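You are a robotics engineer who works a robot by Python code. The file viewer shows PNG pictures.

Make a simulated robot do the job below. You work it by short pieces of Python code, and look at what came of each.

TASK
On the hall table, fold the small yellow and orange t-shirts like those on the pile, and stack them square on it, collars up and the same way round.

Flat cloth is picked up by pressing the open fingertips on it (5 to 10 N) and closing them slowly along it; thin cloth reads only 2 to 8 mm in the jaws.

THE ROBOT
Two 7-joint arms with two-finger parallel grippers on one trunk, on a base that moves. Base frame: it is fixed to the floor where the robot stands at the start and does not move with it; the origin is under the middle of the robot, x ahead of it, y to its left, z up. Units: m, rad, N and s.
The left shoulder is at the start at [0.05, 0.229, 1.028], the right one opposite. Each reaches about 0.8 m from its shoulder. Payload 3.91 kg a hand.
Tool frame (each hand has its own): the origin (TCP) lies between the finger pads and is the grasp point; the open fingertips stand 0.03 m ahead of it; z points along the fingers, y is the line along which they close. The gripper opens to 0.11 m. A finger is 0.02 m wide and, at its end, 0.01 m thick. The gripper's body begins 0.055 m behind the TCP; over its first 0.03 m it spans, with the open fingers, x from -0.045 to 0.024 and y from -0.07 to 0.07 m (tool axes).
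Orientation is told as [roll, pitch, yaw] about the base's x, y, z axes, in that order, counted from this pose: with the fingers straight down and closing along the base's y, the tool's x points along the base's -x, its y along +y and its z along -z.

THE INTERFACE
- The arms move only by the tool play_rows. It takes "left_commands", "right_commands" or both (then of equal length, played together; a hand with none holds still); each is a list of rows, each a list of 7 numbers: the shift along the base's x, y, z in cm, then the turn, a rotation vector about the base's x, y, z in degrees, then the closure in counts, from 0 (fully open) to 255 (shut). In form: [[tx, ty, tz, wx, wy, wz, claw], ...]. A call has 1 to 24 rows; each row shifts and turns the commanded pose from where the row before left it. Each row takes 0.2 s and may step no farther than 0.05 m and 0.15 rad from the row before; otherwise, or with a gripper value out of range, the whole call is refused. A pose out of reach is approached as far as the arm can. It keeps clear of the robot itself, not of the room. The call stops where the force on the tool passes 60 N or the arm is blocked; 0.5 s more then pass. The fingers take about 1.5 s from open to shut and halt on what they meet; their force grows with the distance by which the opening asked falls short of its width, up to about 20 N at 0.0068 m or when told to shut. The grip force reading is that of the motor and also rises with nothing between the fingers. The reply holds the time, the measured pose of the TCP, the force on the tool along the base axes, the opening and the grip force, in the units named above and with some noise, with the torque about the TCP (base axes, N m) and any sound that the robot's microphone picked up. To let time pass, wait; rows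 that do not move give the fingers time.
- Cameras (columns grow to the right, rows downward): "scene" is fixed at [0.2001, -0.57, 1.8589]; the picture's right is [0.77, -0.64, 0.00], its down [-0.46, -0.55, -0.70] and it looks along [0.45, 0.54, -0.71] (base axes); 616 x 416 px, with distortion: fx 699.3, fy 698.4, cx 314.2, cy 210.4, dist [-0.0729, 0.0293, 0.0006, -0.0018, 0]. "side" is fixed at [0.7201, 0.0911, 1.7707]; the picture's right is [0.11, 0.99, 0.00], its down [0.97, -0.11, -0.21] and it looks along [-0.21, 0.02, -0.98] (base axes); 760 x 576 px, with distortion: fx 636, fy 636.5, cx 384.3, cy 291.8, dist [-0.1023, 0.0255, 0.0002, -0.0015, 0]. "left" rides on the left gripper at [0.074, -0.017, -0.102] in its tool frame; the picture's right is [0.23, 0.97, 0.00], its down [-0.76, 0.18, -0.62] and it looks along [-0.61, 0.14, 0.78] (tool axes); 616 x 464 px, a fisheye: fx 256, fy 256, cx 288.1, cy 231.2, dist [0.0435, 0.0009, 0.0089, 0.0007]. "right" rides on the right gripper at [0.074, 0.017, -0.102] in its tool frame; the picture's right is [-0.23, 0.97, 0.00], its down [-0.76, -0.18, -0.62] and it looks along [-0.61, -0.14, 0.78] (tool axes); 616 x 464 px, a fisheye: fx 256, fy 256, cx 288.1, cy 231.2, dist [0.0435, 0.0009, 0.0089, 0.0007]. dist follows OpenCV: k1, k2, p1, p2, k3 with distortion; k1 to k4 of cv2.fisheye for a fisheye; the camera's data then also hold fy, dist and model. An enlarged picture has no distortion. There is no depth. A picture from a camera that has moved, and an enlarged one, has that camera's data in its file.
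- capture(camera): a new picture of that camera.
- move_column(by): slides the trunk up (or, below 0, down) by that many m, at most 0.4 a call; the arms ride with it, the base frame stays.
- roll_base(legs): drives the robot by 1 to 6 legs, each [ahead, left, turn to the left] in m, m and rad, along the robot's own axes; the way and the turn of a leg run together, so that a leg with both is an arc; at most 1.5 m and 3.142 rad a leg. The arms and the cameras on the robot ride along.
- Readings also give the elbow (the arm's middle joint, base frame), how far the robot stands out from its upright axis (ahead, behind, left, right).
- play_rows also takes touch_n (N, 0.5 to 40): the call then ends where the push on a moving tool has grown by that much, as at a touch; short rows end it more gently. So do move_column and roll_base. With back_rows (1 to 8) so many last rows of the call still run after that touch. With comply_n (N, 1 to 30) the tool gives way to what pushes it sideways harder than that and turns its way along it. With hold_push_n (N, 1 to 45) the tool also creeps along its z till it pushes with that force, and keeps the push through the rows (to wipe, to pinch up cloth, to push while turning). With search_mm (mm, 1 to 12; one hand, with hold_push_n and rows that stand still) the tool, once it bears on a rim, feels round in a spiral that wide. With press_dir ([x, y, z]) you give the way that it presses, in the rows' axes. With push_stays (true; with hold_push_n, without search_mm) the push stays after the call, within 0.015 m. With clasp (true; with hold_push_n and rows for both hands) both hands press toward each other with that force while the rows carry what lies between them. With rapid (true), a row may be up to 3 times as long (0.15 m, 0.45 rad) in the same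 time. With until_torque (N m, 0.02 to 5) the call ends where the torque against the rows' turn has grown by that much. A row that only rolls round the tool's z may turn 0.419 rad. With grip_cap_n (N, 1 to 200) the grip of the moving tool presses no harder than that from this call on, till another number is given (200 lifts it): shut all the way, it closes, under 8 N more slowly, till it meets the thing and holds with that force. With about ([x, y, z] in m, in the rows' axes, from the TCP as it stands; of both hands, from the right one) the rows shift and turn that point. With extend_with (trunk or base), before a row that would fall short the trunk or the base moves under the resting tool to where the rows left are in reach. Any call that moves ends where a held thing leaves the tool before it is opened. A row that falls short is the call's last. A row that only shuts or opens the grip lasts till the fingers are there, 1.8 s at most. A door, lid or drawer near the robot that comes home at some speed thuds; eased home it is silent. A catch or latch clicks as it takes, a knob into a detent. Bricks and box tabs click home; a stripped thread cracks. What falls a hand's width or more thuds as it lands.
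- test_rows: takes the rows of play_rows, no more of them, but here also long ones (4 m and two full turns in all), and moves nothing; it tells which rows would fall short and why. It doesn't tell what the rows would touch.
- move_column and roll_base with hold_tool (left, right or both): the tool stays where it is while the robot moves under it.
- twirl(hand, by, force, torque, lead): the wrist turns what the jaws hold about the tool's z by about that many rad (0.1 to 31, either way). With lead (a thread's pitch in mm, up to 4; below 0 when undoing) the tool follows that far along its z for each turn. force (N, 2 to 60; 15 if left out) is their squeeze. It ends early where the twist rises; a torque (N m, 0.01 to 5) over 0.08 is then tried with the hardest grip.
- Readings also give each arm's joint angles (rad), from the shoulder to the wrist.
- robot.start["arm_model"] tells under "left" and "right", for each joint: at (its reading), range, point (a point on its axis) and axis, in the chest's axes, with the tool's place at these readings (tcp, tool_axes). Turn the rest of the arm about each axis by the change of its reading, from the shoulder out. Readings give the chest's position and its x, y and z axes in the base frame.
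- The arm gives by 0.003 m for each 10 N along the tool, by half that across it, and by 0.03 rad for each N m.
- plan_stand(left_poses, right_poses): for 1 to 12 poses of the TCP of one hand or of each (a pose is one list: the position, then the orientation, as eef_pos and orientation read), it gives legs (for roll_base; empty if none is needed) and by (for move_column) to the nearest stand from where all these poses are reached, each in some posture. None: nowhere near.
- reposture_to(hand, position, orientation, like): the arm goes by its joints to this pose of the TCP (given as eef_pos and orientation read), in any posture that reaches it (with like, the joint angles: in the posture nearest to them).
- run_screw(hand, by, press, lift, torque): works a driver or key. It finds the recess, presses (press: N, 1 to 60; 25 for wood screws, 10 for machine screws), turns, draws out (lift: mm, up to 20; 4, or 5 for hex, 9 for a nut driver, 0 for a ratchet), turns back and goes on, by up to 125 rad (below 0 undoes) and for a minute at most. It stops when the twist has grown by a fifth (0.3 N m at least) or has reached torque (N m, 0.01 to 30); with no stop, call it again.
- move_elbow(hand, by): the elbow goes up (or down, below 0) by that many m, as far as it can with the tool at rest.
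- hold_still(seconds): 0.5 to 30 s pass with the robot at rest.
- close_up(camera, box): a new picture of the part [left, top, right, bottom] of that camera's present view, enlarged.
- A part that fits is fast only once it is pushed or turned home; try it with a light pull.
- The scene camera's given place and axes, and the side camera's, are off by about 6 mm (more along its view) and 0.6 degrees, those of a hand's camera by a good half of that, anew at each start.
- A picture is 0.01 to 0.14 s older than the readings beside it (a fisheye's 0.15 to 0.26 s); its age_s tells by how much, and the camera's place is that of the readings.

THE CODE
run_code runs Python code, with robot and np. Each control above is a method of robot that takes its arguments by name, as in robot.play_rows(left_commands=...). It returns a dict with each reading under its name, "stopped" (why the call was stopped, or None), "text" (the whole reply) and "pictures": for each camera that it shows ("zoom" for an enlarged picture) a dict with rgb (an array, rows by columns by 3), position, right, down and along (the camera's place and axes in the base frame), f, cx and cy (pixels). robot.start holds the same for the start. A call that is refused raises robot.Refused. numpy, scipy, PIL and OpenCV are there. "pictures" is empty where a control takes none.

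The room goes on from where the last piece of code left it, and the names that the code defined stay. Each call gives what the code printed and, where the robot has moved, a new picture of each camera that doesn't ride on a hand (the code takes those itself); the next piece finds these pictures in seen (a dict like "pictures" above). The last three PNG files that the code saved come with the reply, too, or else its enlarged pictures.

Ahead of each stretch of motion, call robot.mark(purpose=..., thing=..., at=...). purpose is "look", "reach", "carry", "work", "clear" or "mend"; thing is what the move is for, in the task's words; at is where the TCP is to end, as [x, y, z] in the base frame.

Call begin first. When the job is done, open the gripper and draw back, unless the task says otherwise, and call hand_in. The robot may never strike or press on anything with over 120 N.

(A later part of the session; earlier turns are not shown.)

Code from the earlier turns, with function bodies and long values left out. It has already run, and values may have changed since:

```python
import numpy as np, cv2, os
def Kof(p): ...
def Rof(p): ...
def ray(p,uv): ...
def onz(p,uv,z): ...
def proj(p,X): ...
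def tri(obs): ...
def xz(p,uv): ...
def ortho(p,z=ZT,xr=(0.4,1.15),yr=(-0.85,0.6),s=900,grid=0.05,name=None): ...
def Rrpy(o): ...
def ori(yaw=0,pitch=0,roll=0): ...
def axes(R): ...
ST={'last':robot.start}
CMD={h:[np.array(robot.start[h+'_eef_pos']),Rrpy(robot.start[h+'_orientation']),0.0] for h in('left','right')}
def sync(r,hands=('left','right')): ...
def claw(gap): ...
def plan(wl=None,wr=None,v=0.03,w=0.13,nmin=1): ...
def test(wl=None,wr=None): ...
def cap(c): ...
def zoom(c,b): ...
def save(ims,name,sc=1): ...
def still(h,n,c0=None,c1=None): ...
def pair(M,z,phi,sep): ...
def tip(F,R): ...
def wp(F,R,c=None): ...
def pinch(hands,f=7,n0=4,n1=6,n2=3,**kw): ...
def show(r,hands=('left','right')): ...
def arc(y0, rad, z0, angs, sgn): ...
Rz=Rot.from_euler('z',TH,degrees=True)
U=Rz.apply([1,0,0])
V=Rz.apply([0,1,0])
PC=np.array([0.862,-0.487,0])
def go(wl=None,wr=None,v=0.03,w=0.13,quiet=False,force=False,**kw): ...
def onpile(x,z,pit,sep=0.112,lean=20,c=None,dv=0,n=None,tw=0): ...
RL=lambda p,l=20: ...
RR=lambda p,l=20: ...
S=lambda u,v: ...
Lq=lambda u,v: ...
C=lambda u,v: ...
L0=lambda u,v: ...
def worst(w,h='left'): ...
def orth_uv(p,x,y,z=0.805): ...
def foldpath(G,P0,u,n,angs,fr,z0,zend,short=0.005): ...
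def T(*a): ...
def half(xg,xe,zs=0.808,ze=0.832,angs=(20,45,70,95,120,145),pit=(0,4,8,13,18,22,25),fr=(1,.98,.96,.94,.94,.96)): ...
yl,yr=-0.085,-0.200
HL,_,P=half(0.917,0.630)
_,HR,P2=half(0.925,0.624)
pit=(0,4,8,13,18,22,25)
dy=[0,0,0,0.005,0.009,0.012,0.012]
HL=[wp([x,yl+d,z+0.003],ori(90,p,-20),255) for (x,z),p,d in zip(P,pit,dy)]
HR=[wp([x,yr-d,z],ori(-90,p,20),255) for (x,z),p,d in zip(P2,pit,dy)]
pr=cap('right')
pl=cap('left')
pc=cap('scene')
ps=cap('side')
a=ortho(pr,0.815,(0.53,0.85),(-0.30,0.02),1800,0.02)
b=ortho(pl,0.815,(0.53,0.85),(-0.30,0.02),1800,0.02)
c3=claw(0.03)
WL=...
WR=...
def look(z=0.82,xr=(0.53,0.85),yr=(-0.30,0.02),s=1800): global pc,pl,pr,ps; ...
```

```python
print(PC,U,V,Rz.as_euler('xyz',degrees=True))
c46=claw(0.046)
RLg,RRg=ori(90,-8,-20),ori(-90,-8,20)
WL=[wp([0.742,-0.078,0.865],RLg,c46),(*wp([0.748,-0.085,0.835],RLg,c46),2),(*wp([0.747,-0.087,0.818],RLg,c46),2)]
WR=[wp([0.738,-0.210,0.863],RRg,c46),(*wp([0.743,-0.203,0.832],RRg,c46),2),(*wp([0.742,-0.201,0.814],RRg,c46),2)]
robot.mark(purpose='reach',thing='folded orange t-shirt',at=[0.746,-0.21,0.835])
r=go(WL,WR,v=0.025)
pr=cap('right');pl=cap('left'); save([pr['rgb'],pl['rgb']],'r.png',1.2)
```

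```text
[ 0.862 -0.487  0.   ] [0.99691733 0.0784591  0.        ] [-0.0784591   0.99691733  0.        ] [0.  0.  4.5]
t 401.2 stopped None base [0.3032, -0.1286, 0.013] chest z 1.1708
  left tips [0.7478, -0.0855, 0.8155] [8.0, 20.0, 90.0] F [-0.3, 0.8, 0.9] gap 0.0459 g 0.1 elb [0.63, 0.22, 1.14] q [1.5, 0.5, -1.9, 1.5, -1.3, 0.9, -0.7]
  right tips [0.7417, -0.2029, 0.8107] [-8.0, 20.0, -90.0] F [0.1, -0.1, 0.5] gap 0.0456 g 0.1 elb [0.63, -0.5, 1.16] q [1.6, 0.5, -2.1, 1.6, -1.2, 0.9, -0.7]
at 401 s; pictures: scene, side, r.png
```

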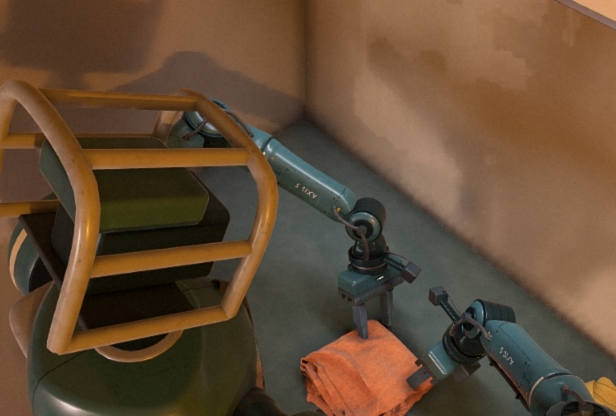

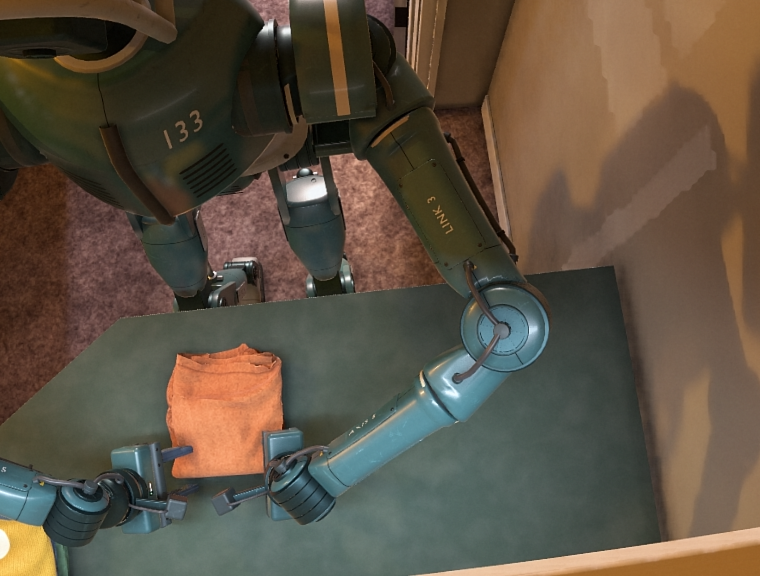

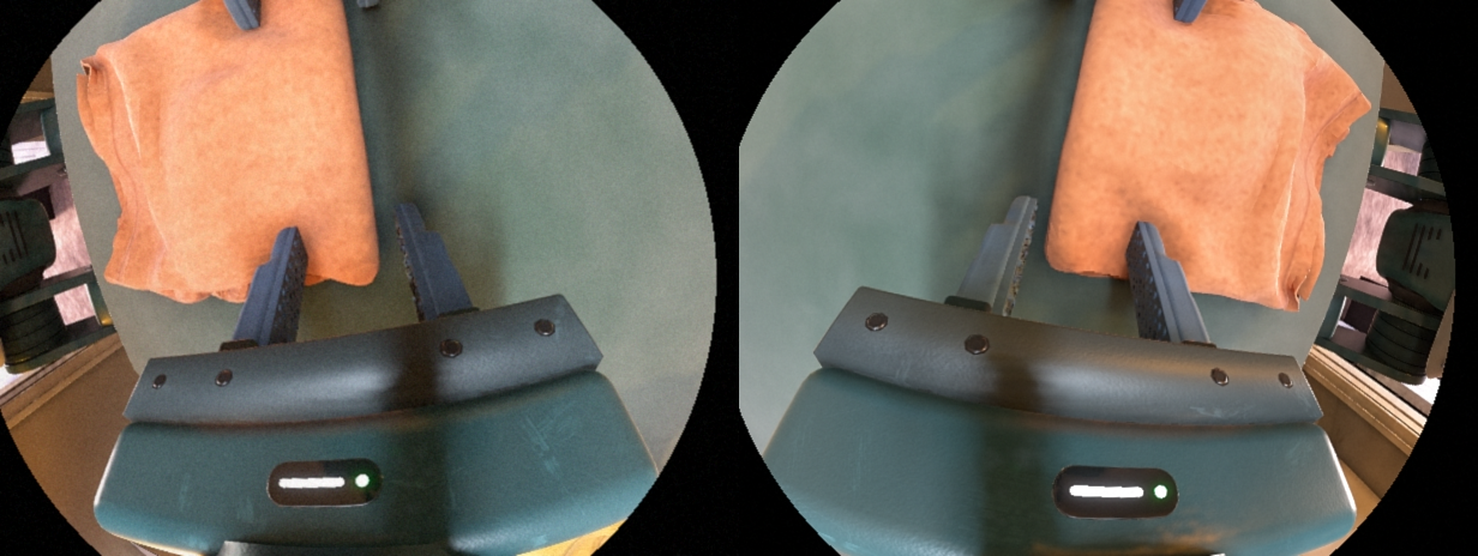

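```python
r=pinch(['left','right'],7,3,8,3)
print(r['stopped'])
r=robot.play_rows(left_commands=still('left',3,255),right_commands=still('right',3,255));ST['last']=r;show(r,['left','right'])
pr=cap('right');pl=cap('left'); save([pr['rgb'],pl['rgb']],'r.png',1.2)
```

```text
t 404.6 stopped stopped in row 9 (right hand): the held thing left the tool; the commanded pose is now the measured one base [0.3032, -0.1286, 0.013] chest z 1.1706
  left tips [0.7479, -0.089, 0.8116] [8.0, 20.0, 90.0] F [0.6, 0.6, 3.5] gap 0.0134 g 0.3 elb [0.63, 0.22, 1.14] q [1.5, 0.5, -1.9, 1.5, -1.3, 0.9, -0.7]
  right tips [0.7407, -0.1992, 0.8086] [-9.0, 20.0, -90.0] F [-0.2, -0.8, 4.5] gap 0.01 g 5.5 elb [0.63, -0.5, 1.15] q [1.6, 0.5, -2.1, 1.6, -1.2, 0.9, -0.7]
   ['stopped in row 9 (right hand): the held thing left the tool; the commanded pose is now the measured one']
stopped in row 9 (right hand): the held thing left the tool; the commanded pose is now the measured one
t 405.6 stopped None base [0.3031, -0.1286, 0.013] chest z 1.1708
  left tips [0.7471, -0.089, 0.8127] [8.0, 20.0, 91.0] F [-0.4, 1.5, 5.8] gap 0.0082 g 13.4 elb [0.63, 0.22, 1.14] q [1.5, 0.5, -1.9, 1.5, -1.3, 0.9, -0.7]
  right tips [0.7407, -0.1991, 0.809] [-9.0, 20.0, -90.0] F [-0.2, -0.6, 4.7] gap 0.0071 g 14.3 elb [0.63, -0.5, 1.16] q [1.6, 0.5, -2.1, 1.6, -1.2, 0.9, -0.7]
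at 406 s; pictures: scene, side, r.png
```

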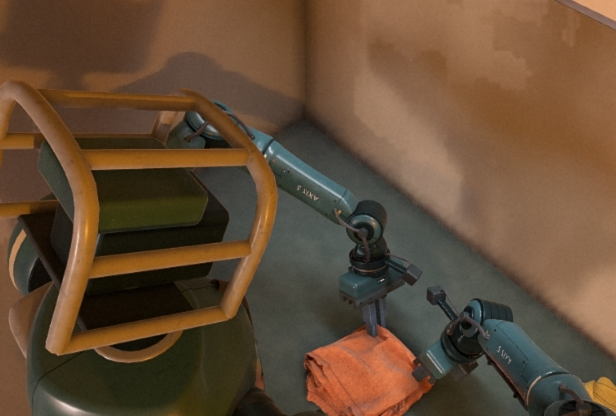

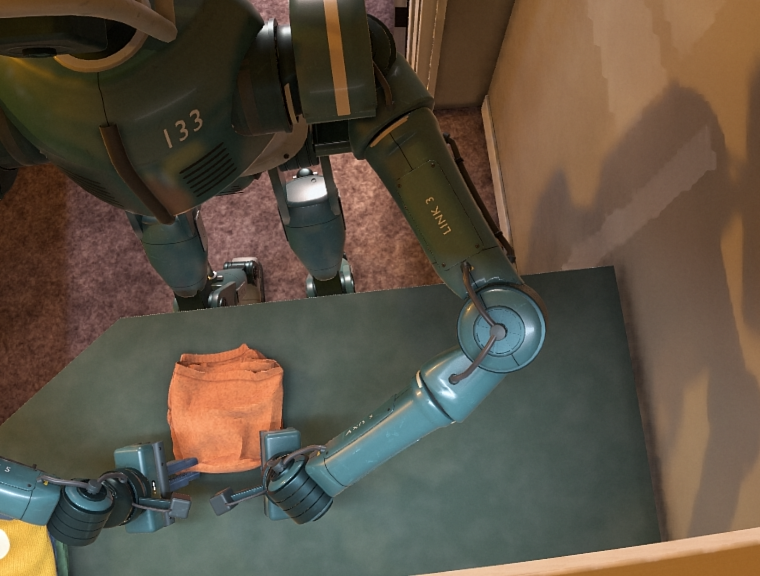

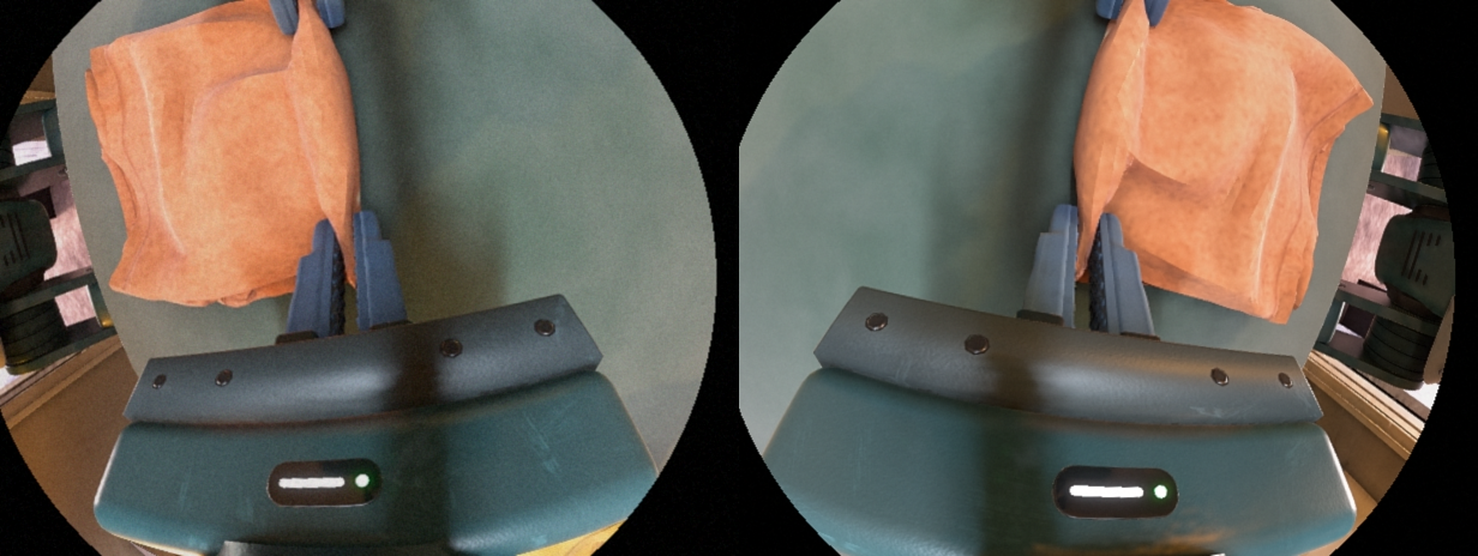

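```python
for h in ('left','right'): CMD[h][2]=255
def both(x,z,p,yc=-0.144,sep=0.112,dx=0.002):
    return wp([x+dx,yc+sep/2,z+0.001],ori(90,p,-20),255),wp([x-dx,yc-sep/2,z-0.001],ori(-90,p,20),255)
W=[both(0.738,0.85,-6),both(0.715,0.92,0),both(0.71,0.99,6),both(0.75,1.06,15),both(0.82,1.11,25)]
WL=[w[0] for w in W];WR=[w[1] for w in W]
print([worst(w) for w in WL]);test(WL,WR)
robot.mark(purpose='carry',thing='folded orange t-shirt',at=[0.81,-0.21,1.135])
r=go(WL,WR,v=0.025)
pr=cap('right');pl=cap('left'); save([pr['rgb'],pl['rgb']],'r.png',1.2)
z2=zoom('scene',[330,130,616,416]);save([z2['rgb']],'z2.png',1.4)
```

```text
[(np.float64(0.445), np.float64(0.245)), (np.float64(0.389), np.float64(0.269)), (np.float64(0.361), np.float64(0.277)), (np.float64(0.377), np.float64(0.271)), (np.float64(0.42), np.float64(0.252))]
every row is in reach
t 413.4 stopped None base [0.3031, -0.1286, 0.013] chest z 1.171
  left tips [0.8209, -0.0882, 1.1115] [-25.0, 20.0, 90.0] F [-0.1, -0.6, -0.2] gap 0.0073 g 11.7 elb [0.59, 0.25, 1.3] q [2.1, 0.6, -1.8, 1.8, -1.5, 1.1, -0.3]
  right tips [0.8183, -0.1992, 1.1084] [25.0, 20.0, -90.0] F [0.1, 0.2, -0.1] gap 0.0066 g 12.7 elb [0.57, -0.53, 1.32] q [2.2, 0.6, -1.9, 1.8, -1.4, 1.0, -0.3]
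at 414 s; pictures: scene, side, r.png, z2.png
```

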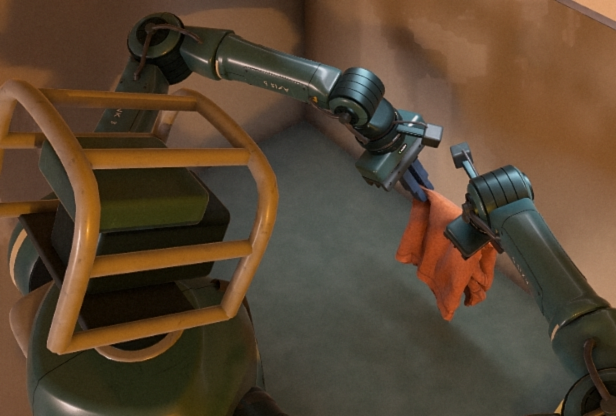

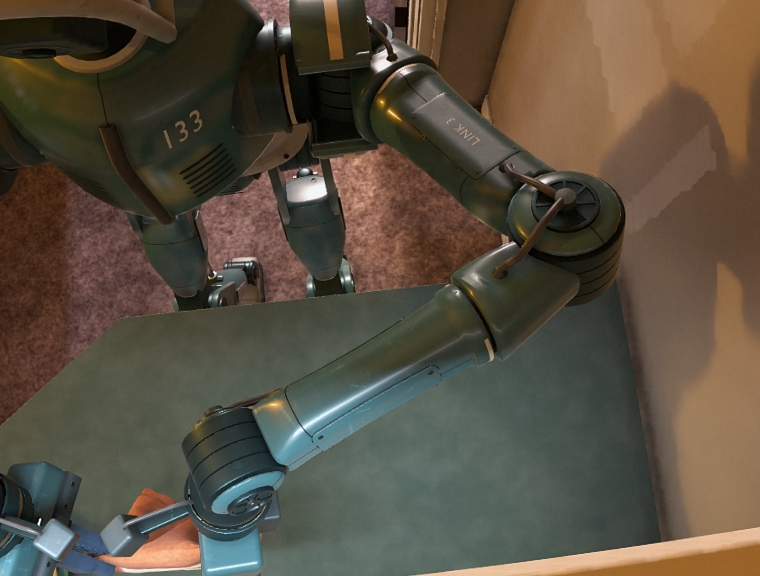

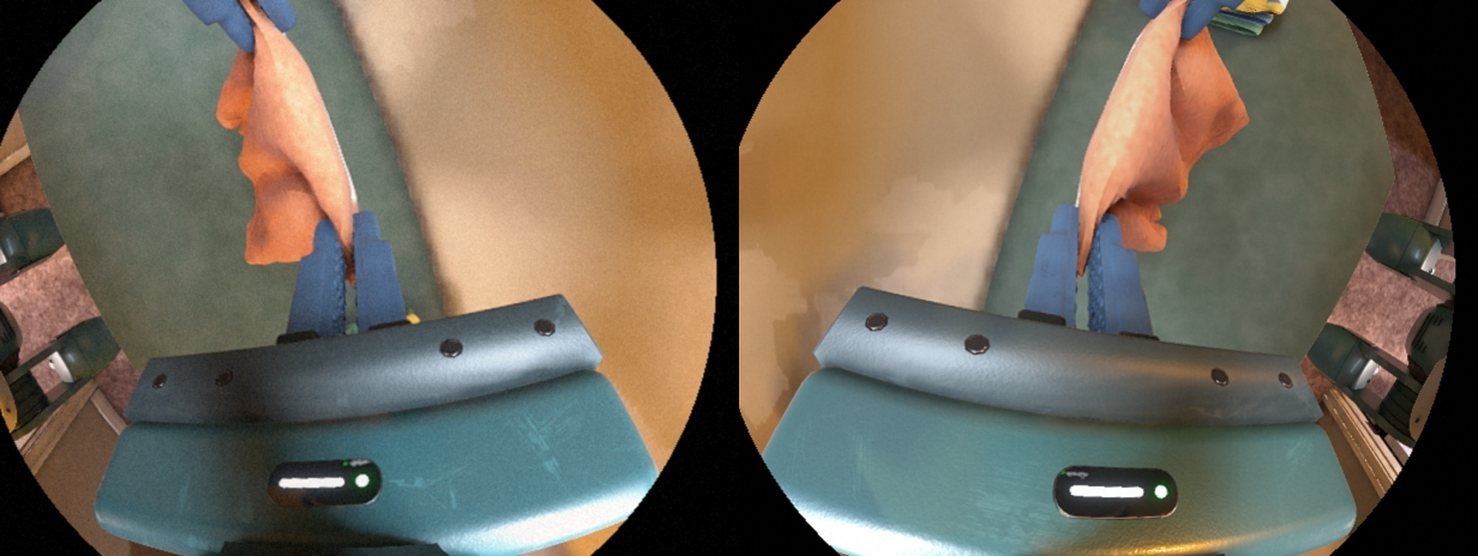

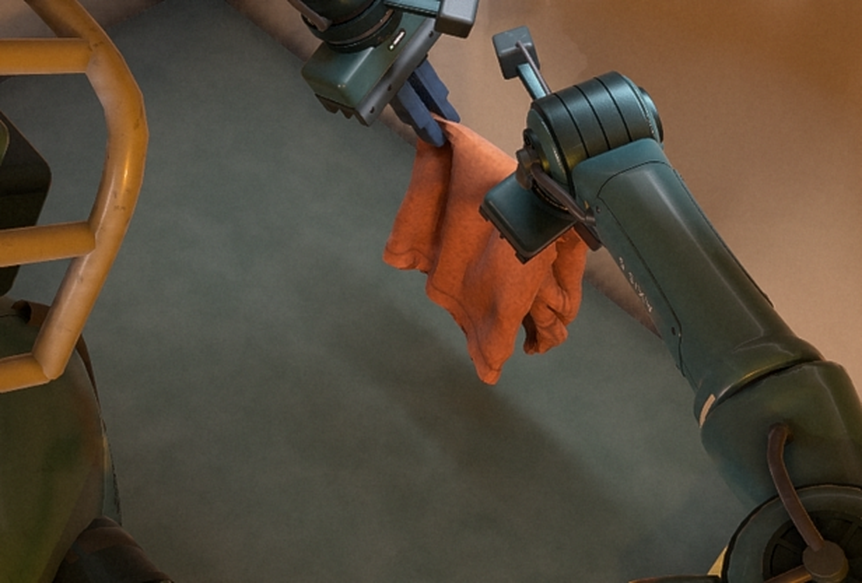

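```python
z1=zoom('scene',[385,190,515,330]); z2=zoom('left',[260,0,460,230]); z3=zoom('right',[160,0,330,240]); z4=zoom('side',[80,470,230,576])
save([z1['rgb']],'z1.png',1.4);save([z2['rgb'],z3['rgb']],'z2.png',1.2);save([z4['rgb']],'z3.png',1.0)
print(z1['rgb'].shape,z2['rgb'].shape,z3['rgb'].shape,z4['rgb'].shape)
```

```text
(417, 616, 3) (616, 616, 3) (616, 616, 3) (575, 760, 3)
at 415 s; pictures: z1.png, z2.png, z3.png
```

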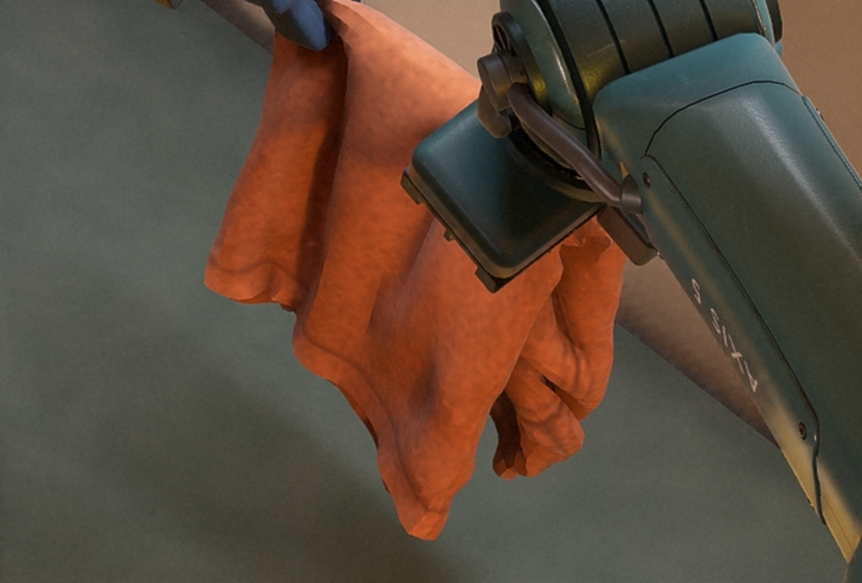

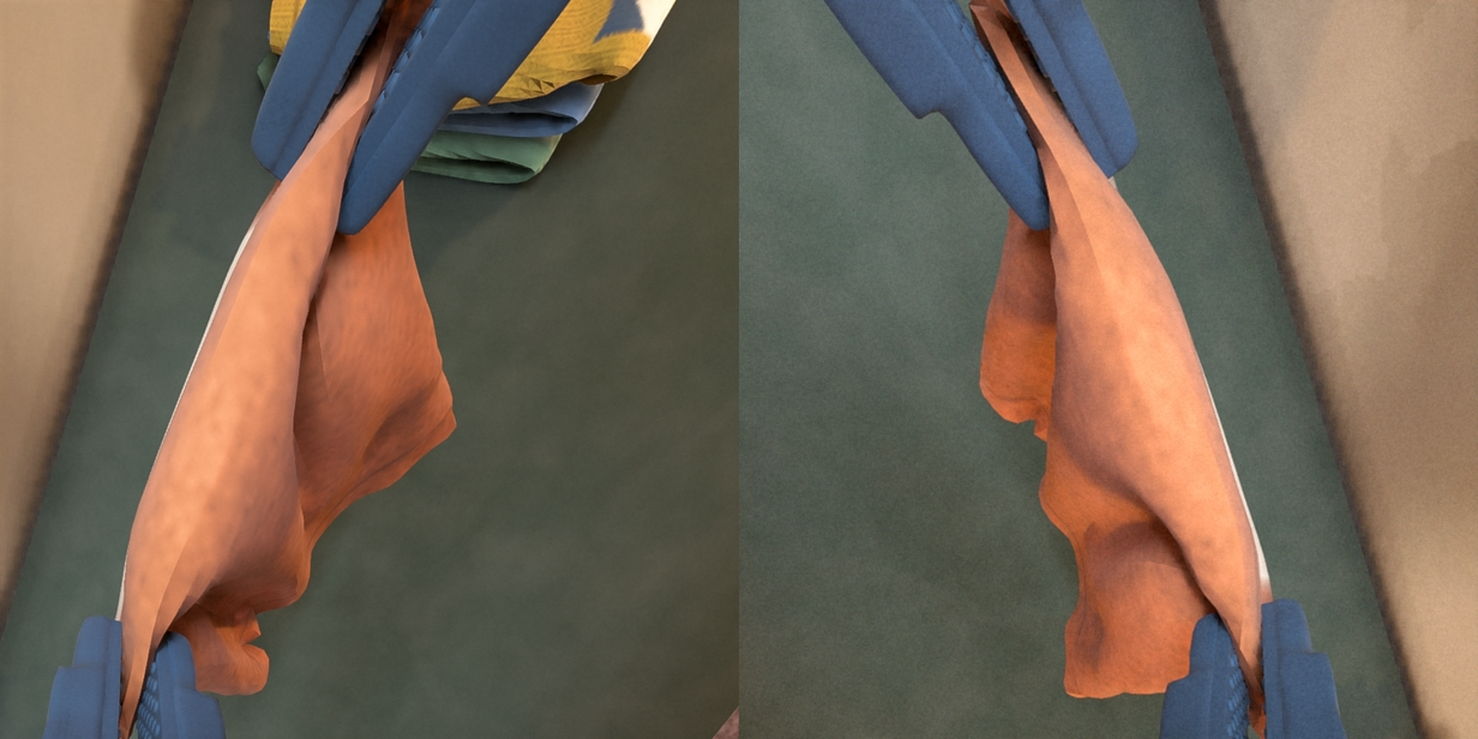

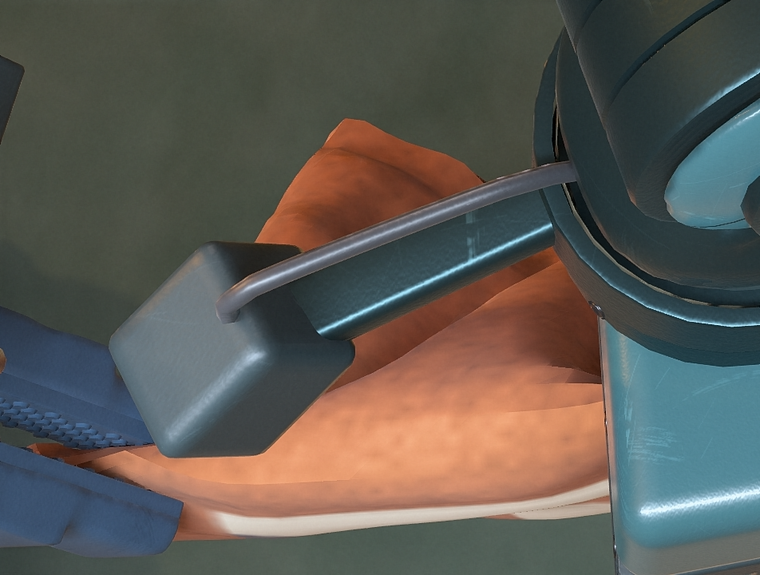

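```python
print(tri([(z1,np.array([430,538])/1.4),(z2,np.array([455,425])/1.2),(z4,np.array([345,120]))]))
print(tri([(z1,np.array([207,285])/1.4),(z2,np.array([265,690])/1.2),(z3,np.array([982-739,390])/1.2)]))
# collar tip: ray from scene at several heights
for z in (0.90,0.92,0.94,0.96): print(z,onz(z1,np.array([505,475])/1.4,z))
print(ST['last']['text'])
```

```text
(array([ 0.76378817, -0.21497585,  0.96976712]), [0.0024, 0.0049, 0.0054])
(array([ 0.78450623, -0.0803686 ,  0.97525331]), [0.0023, 0.0009, 0.0031])
0.9 [[ 0.85692223 -0.18707252  0.9       ]]
0.92 [[ 0.84322273 -0.19505933  0.92      ]]
0.94 [[ 0.82952324 -0.20304614  0.94      ]]
0.96 [[ 0.81582374 -0.21103294  0.96      ]]
t: 413.4
left_eef_pos: [0.8083, -0.0791, 1.1371]
left_orientation: [-0.434, 0.344, 1.574]
left_ft_force: [-0.1, -0.6, -0.2]
left_torque: [0.02, 0.0, 0.0]
left_finger_gap: 0.0073
left_gripper_force: 11.7
left_joint angles: [2.061, 0.55, -1.778, 1.763, -1.454, 1.089, -0.258]
left_elbow: [0.59, 0.246, 1.2969]
right_eef_pos: [0.8056, -0.2084, 1.134]
right_orientation: [0.438, 0.344, -1.569]
right_ft_force: [0.1, 0.2, -0.1]
right_torque: [0.0, 0.03, 0.02]
right_finger_gap: 0.0066
right_gripper_force: 12.7
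right_joint angles: [2.18, 0.628, -1.932, 1.827, -1.384, 0.995, -0.302]
right_elbow: [0.572, -0.5252, 1.315]
left joints allow a turn about the tool's z of: [2.618, -3.316]
right joints allow a turn about the tool's z of: [3.665, -2.618]
trunk travel left (down, up): [-0.391, 0.112]
robot x, y, heading: [0.3031, -0.1286, 0.013]
stands out: [0.54, 0.3, 0.44, 0.46]
chest position: [0.2997, -0.1311, 1.171]
chest axes: [[1.0, 0.0087, -0.0001], [-0.0087, 1.0, -0.0001], [0.0001, 0.0001, 1.0]]
at 415 s; pictures: none, as the robot has not moved
```

```python
robot.mark(purpose='carry',thing='folded orange t-shirt',at=[0.81,-0.555,1.135])
r=robot.roll_base(legs=[[-0.02,-0.385,0.072]]);sync(r);show(r,['left','right']);print(r['stopped'])
pr=cap('right');pl=cap('left'); save([pr['rgb'],pl['rgb']],'r.png',1.2)
save([ortho(pr,0.86,(0.70,1.05),(-0.64,-0.34),1800,0.02),ortho(pl,0.86,(0.70,1.05),(-0.64,-0.34),1800,0.02)],'o2.png',1)
```

```text
t 419.4 stopped None base [0.2972, -0.5179, 0.077] chest z 1.171
  left tips [0.814, -0.4381, 1.1112] [-25.0, 20.0, 94.0] F [-0.3, -0.3, -0.2] gap 0.0073 g 12.0 elb [0.56, -0.12, 1.3] q [2.1, 0.6, -1.8, 1.8, -1.5, 1.1, -0.3]
  right tips [0.819, -0.5491, 1.1091] [25.0, 20.0, -86.0] F [0.2, 0.3, -0.1] gap 0.0066 g 13.1 elb [0.6, -0.89, 1.31] q [2.2, 0.6, -1.9, 1.8, -1.4, 1.0, -0.3]
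None
at 420 s; pictures: scene, side, r.png, o2.png
```

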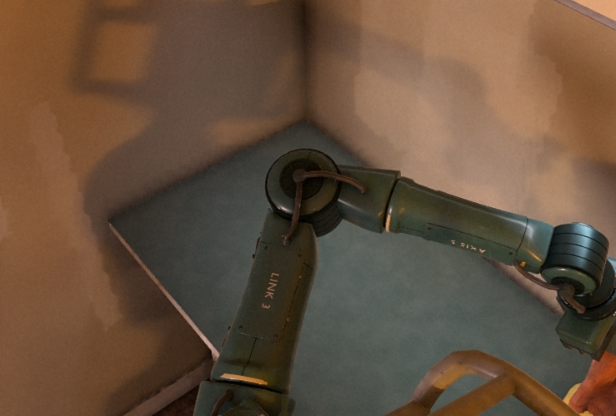

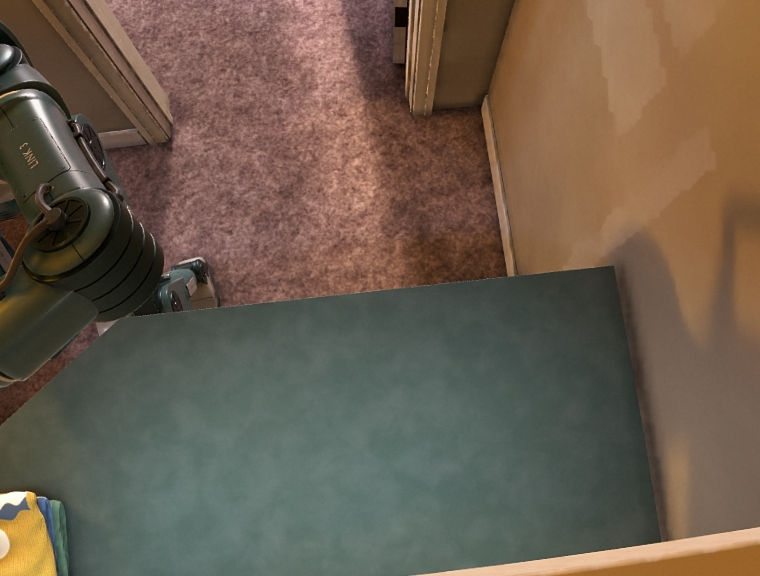

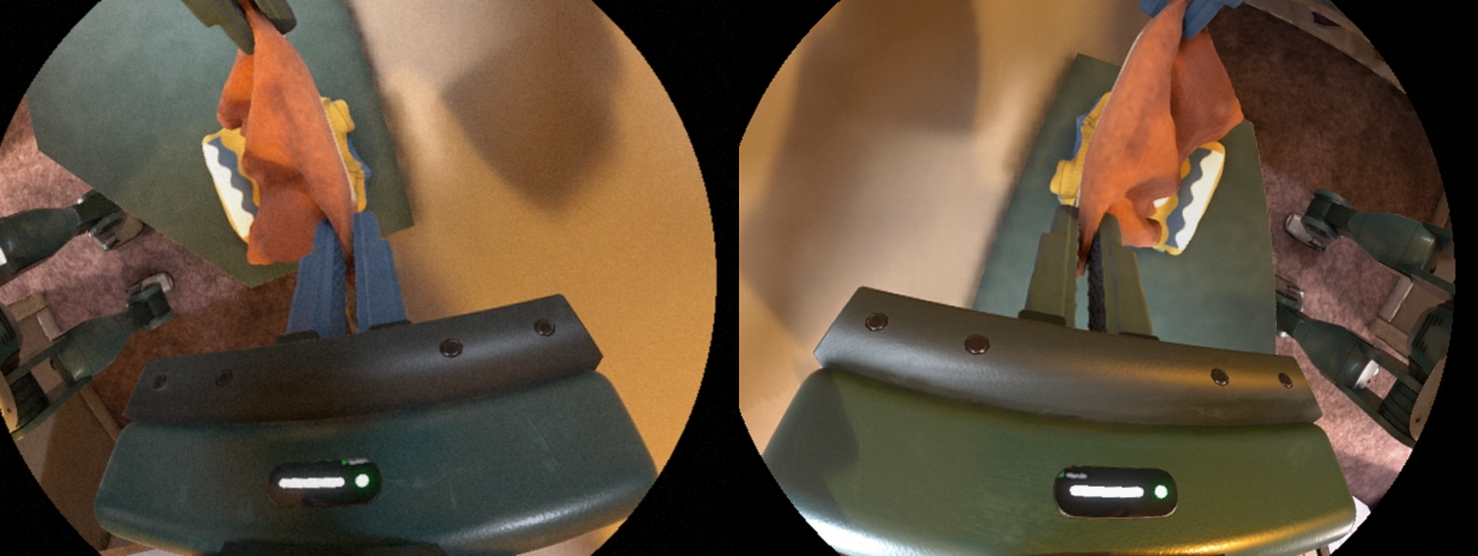

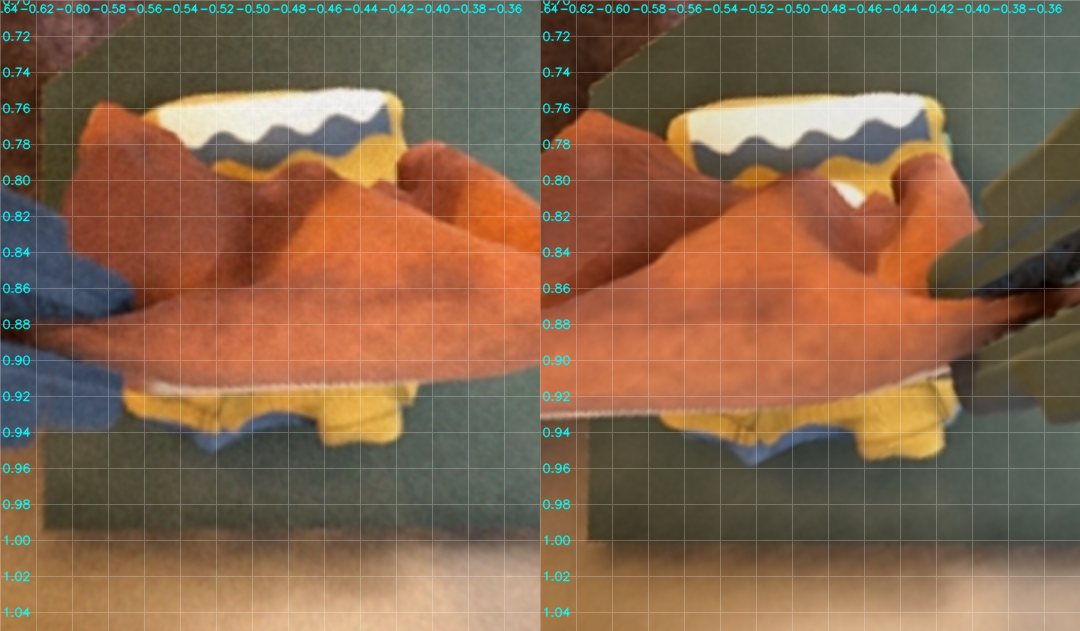

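```python
for h in ('left','right'): CMD[h][2]=255
A=np.array([1.0,1.013]);B=np.array([0.790,0.906])
line=lambda t:A+(B-A)*t
path=[(0.92,1.10,32),(0.985,1.075,36),(1.001,1.04,36),(*A,36),(*line(0.25),36),(*line(0.5),37),(*line(0.75),39),(*B,40)]
W=[onpile(x,z,p,tw=-1,c=255) for x,z,p in path]
WL=[w[0] for w in W];WR=[w[1] for w in W]
test(WL,WR)
robot.mark(purpose='carry',thing='folded orange t-shirt onto the pile',at=list(map(float,WR[-1][0])))
r=go(WL[:5],WR[:5],v=0.02)
def look2(z=0.87):
    global pr,pl,ps
    pr=cap('right');pl=cap('left'); ps=cap('side'); save([pr['rgb'],pl['rgb']],'r.png',1.2)
    save([ortho(pr,z,(0.70,1.05),(-0.64,-0.34),1800,0.02),ortho(pl,z,(0.70,1.05),(-0.64,-0.34),1800,0.02)],'o2.png',1)
look2()
```

```text
every row is in reach
t 424.6 stopped None base [0.2972, -0.518, 0.077] chest z 1.1709
  left tips [0.9443, -0.4251, 0.9874] [-36.0, 20.0, 94.0] F [0.2, -0.7, -0.4] gap 0.0073 g 11.6 elb [0.61, -0.16, 1.22] q [1.8, 0.4, -1.9, 1.4, -1.8, 0.7, -0.3]
  right tips [0.9502, -0.5367, 0.9846] [36.0, 20.0, -86.0] F [0.2, 0.5, -0.3] gap 0.0065 g 12.8 elb [0.65, -0.83, 1.25] q [1.9, 0.4, -2.1, 1.5, -1.8, 0.6, -0.2]
at 425 s; pictures: scene, side, r.png, o2.png
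```

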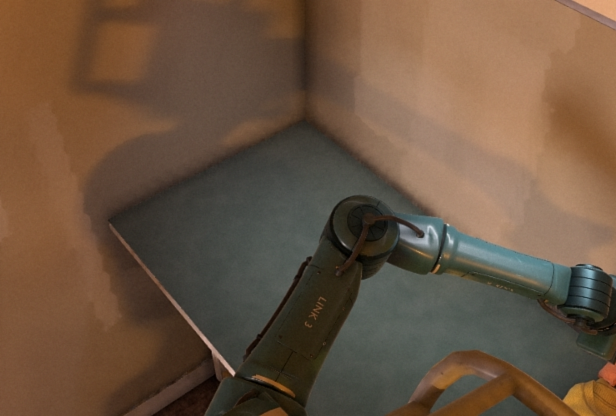

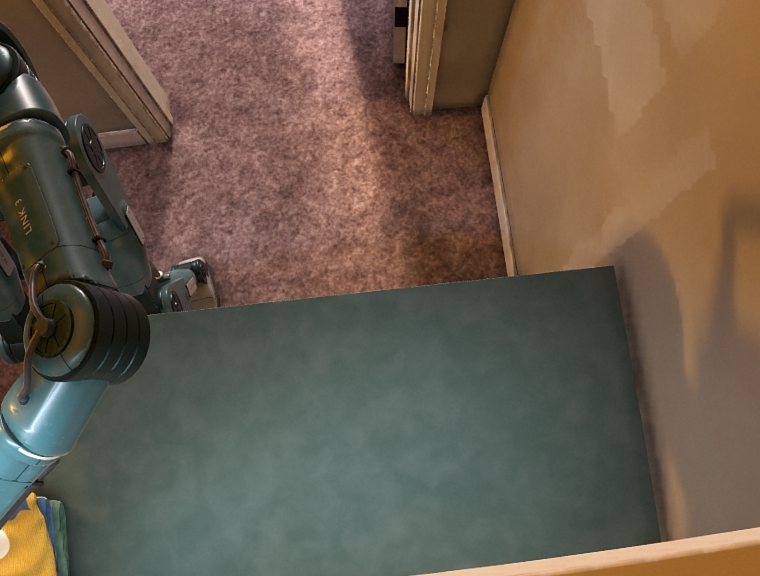

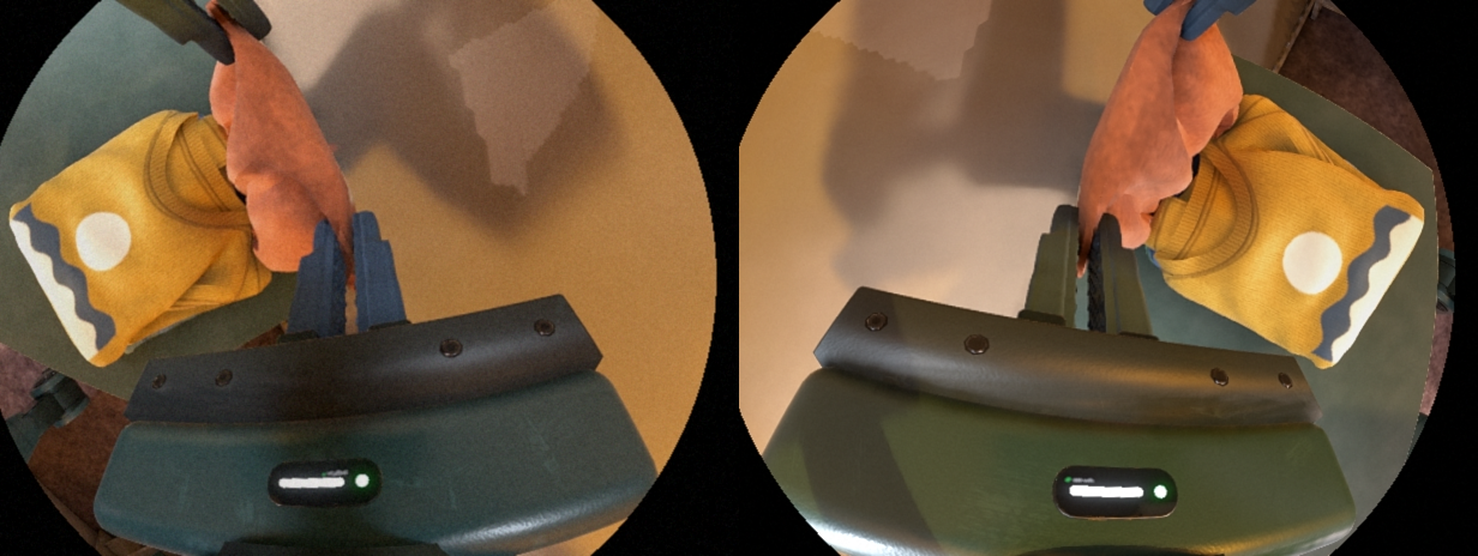

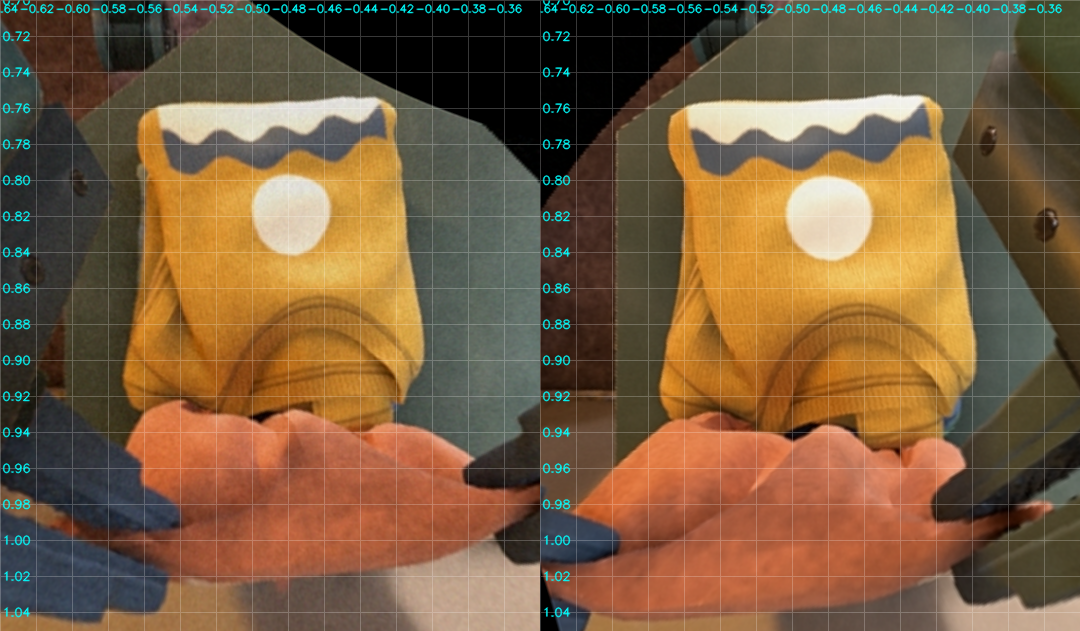

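```python
r=go(WL[5:7],WR[5:7],v=0.015)
look2(0.885)
```

```text
t 427.8 stopped None base [0.2972, -0.518, 0.077] chest z 1.1716
  left tips [0.8397, -0.4337, 0.9336] [-39.0, 20.0, 94.0] F [0.4, -0.4, -0.3] gap 0.0073 g 11.0 elb [0.59, -0.12, 1.2] q [1.7, 0.5, -2.0, 1.9, -2.3, 0.9, 0.3]
  right tips [0.8465, -0.5448, 0.9317] [39.0, 20.0, -86.0] F [0.4, 0.3, -0.2] gap 0.0065 g 12.1 elb [0.64, -0.87, 1.23] q [1.8, 0.6, -2.1, 1.9, -2.4, 0.8, 0.4]
at 428 s; pictures: scene, side, r.png, o2.png
```

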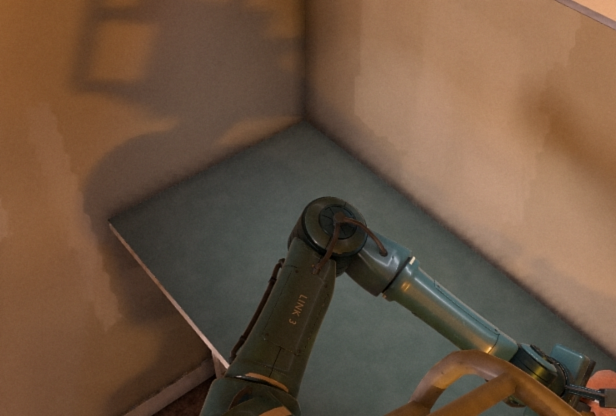

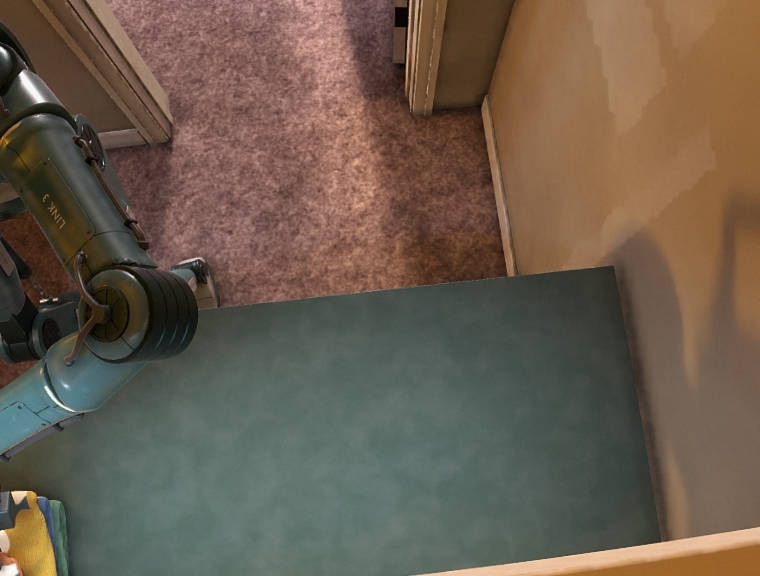

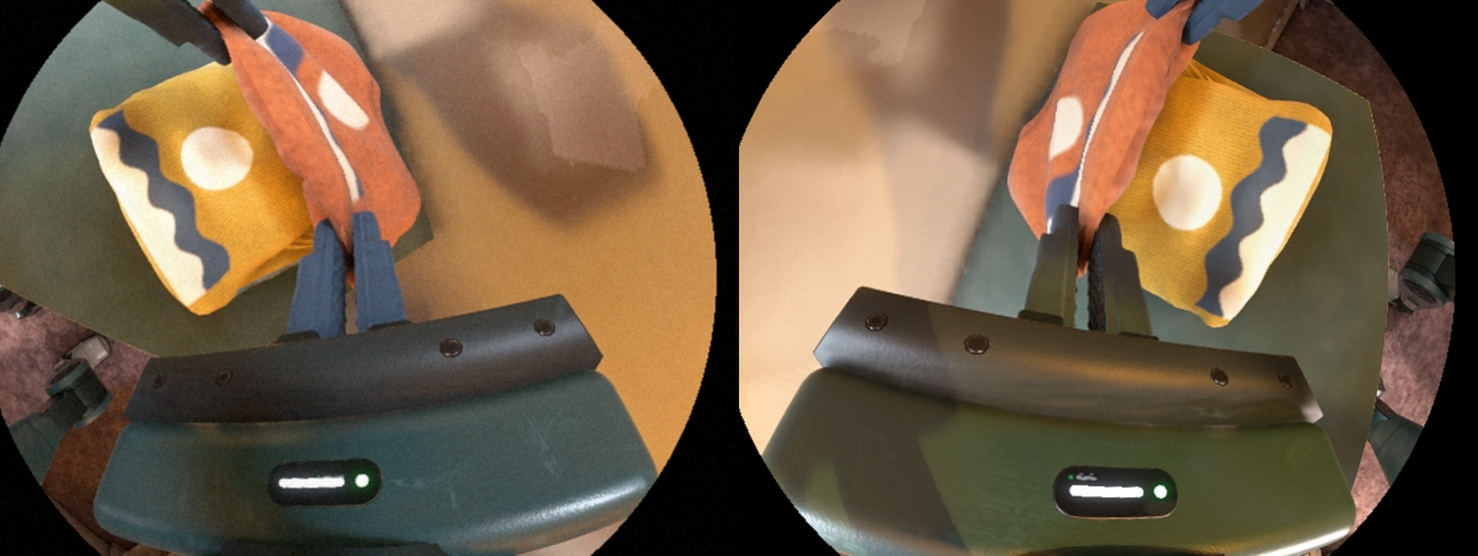

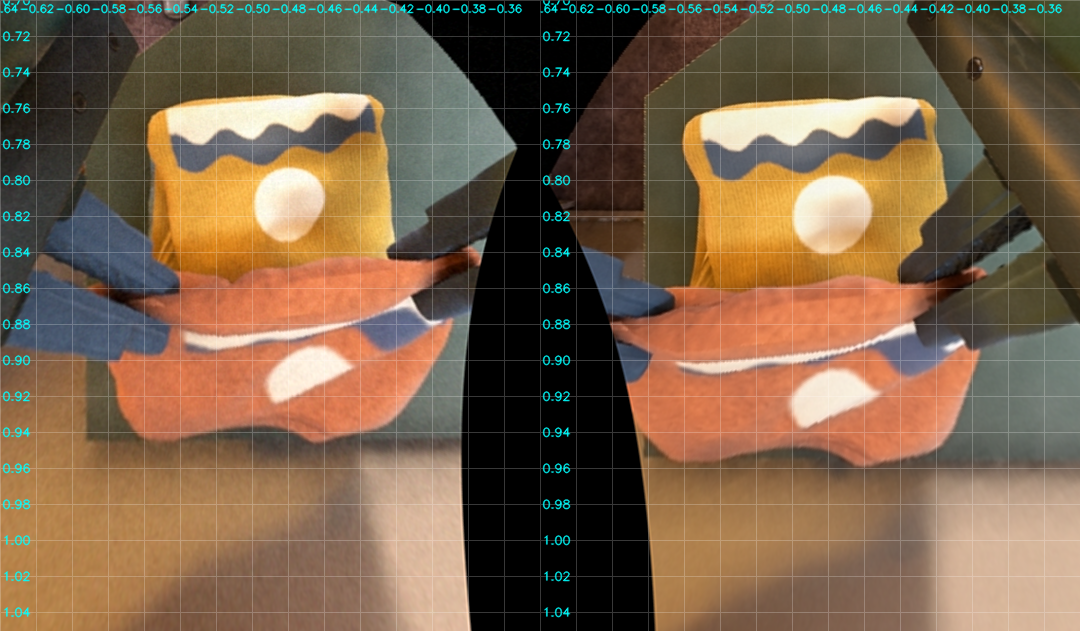

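```python
r=go(WL[7:],WR[7:],v=0.012)
look2(0.885)
z1=zoom('side',[0,470,110,576]);save([z1['rgb']],'z1.png',1.0)
```

```text
t 433.3 stopped None base [0.2972, -0.518, 0.077] chest z 1.1722
  left tips [0.7873, -0.4383, 0.9074] [-40.0, 20.0, 94.0] F [0.4, -1.5, -0.2] gap 0.0073 g 11.9 elb [0.59, -0.12, 1.18] q [1.6, 0.6, -2.0, 2.1, -2.6, 1.0, 0.5]
  right tips [0.7945, -0.5491, 0.9049] [40.0, 20.0, -87.0] F [0.2, 0.4, 0.0] gap 0.0065 g 12.3 elb [0.64, -0.88, 1.2] q [1.7, 0.6, -2.1, 2.1, -2.6, 1.0, 0.6]
at 434 s; pictures: scene, side, r.png, o2.png, z1.png
```

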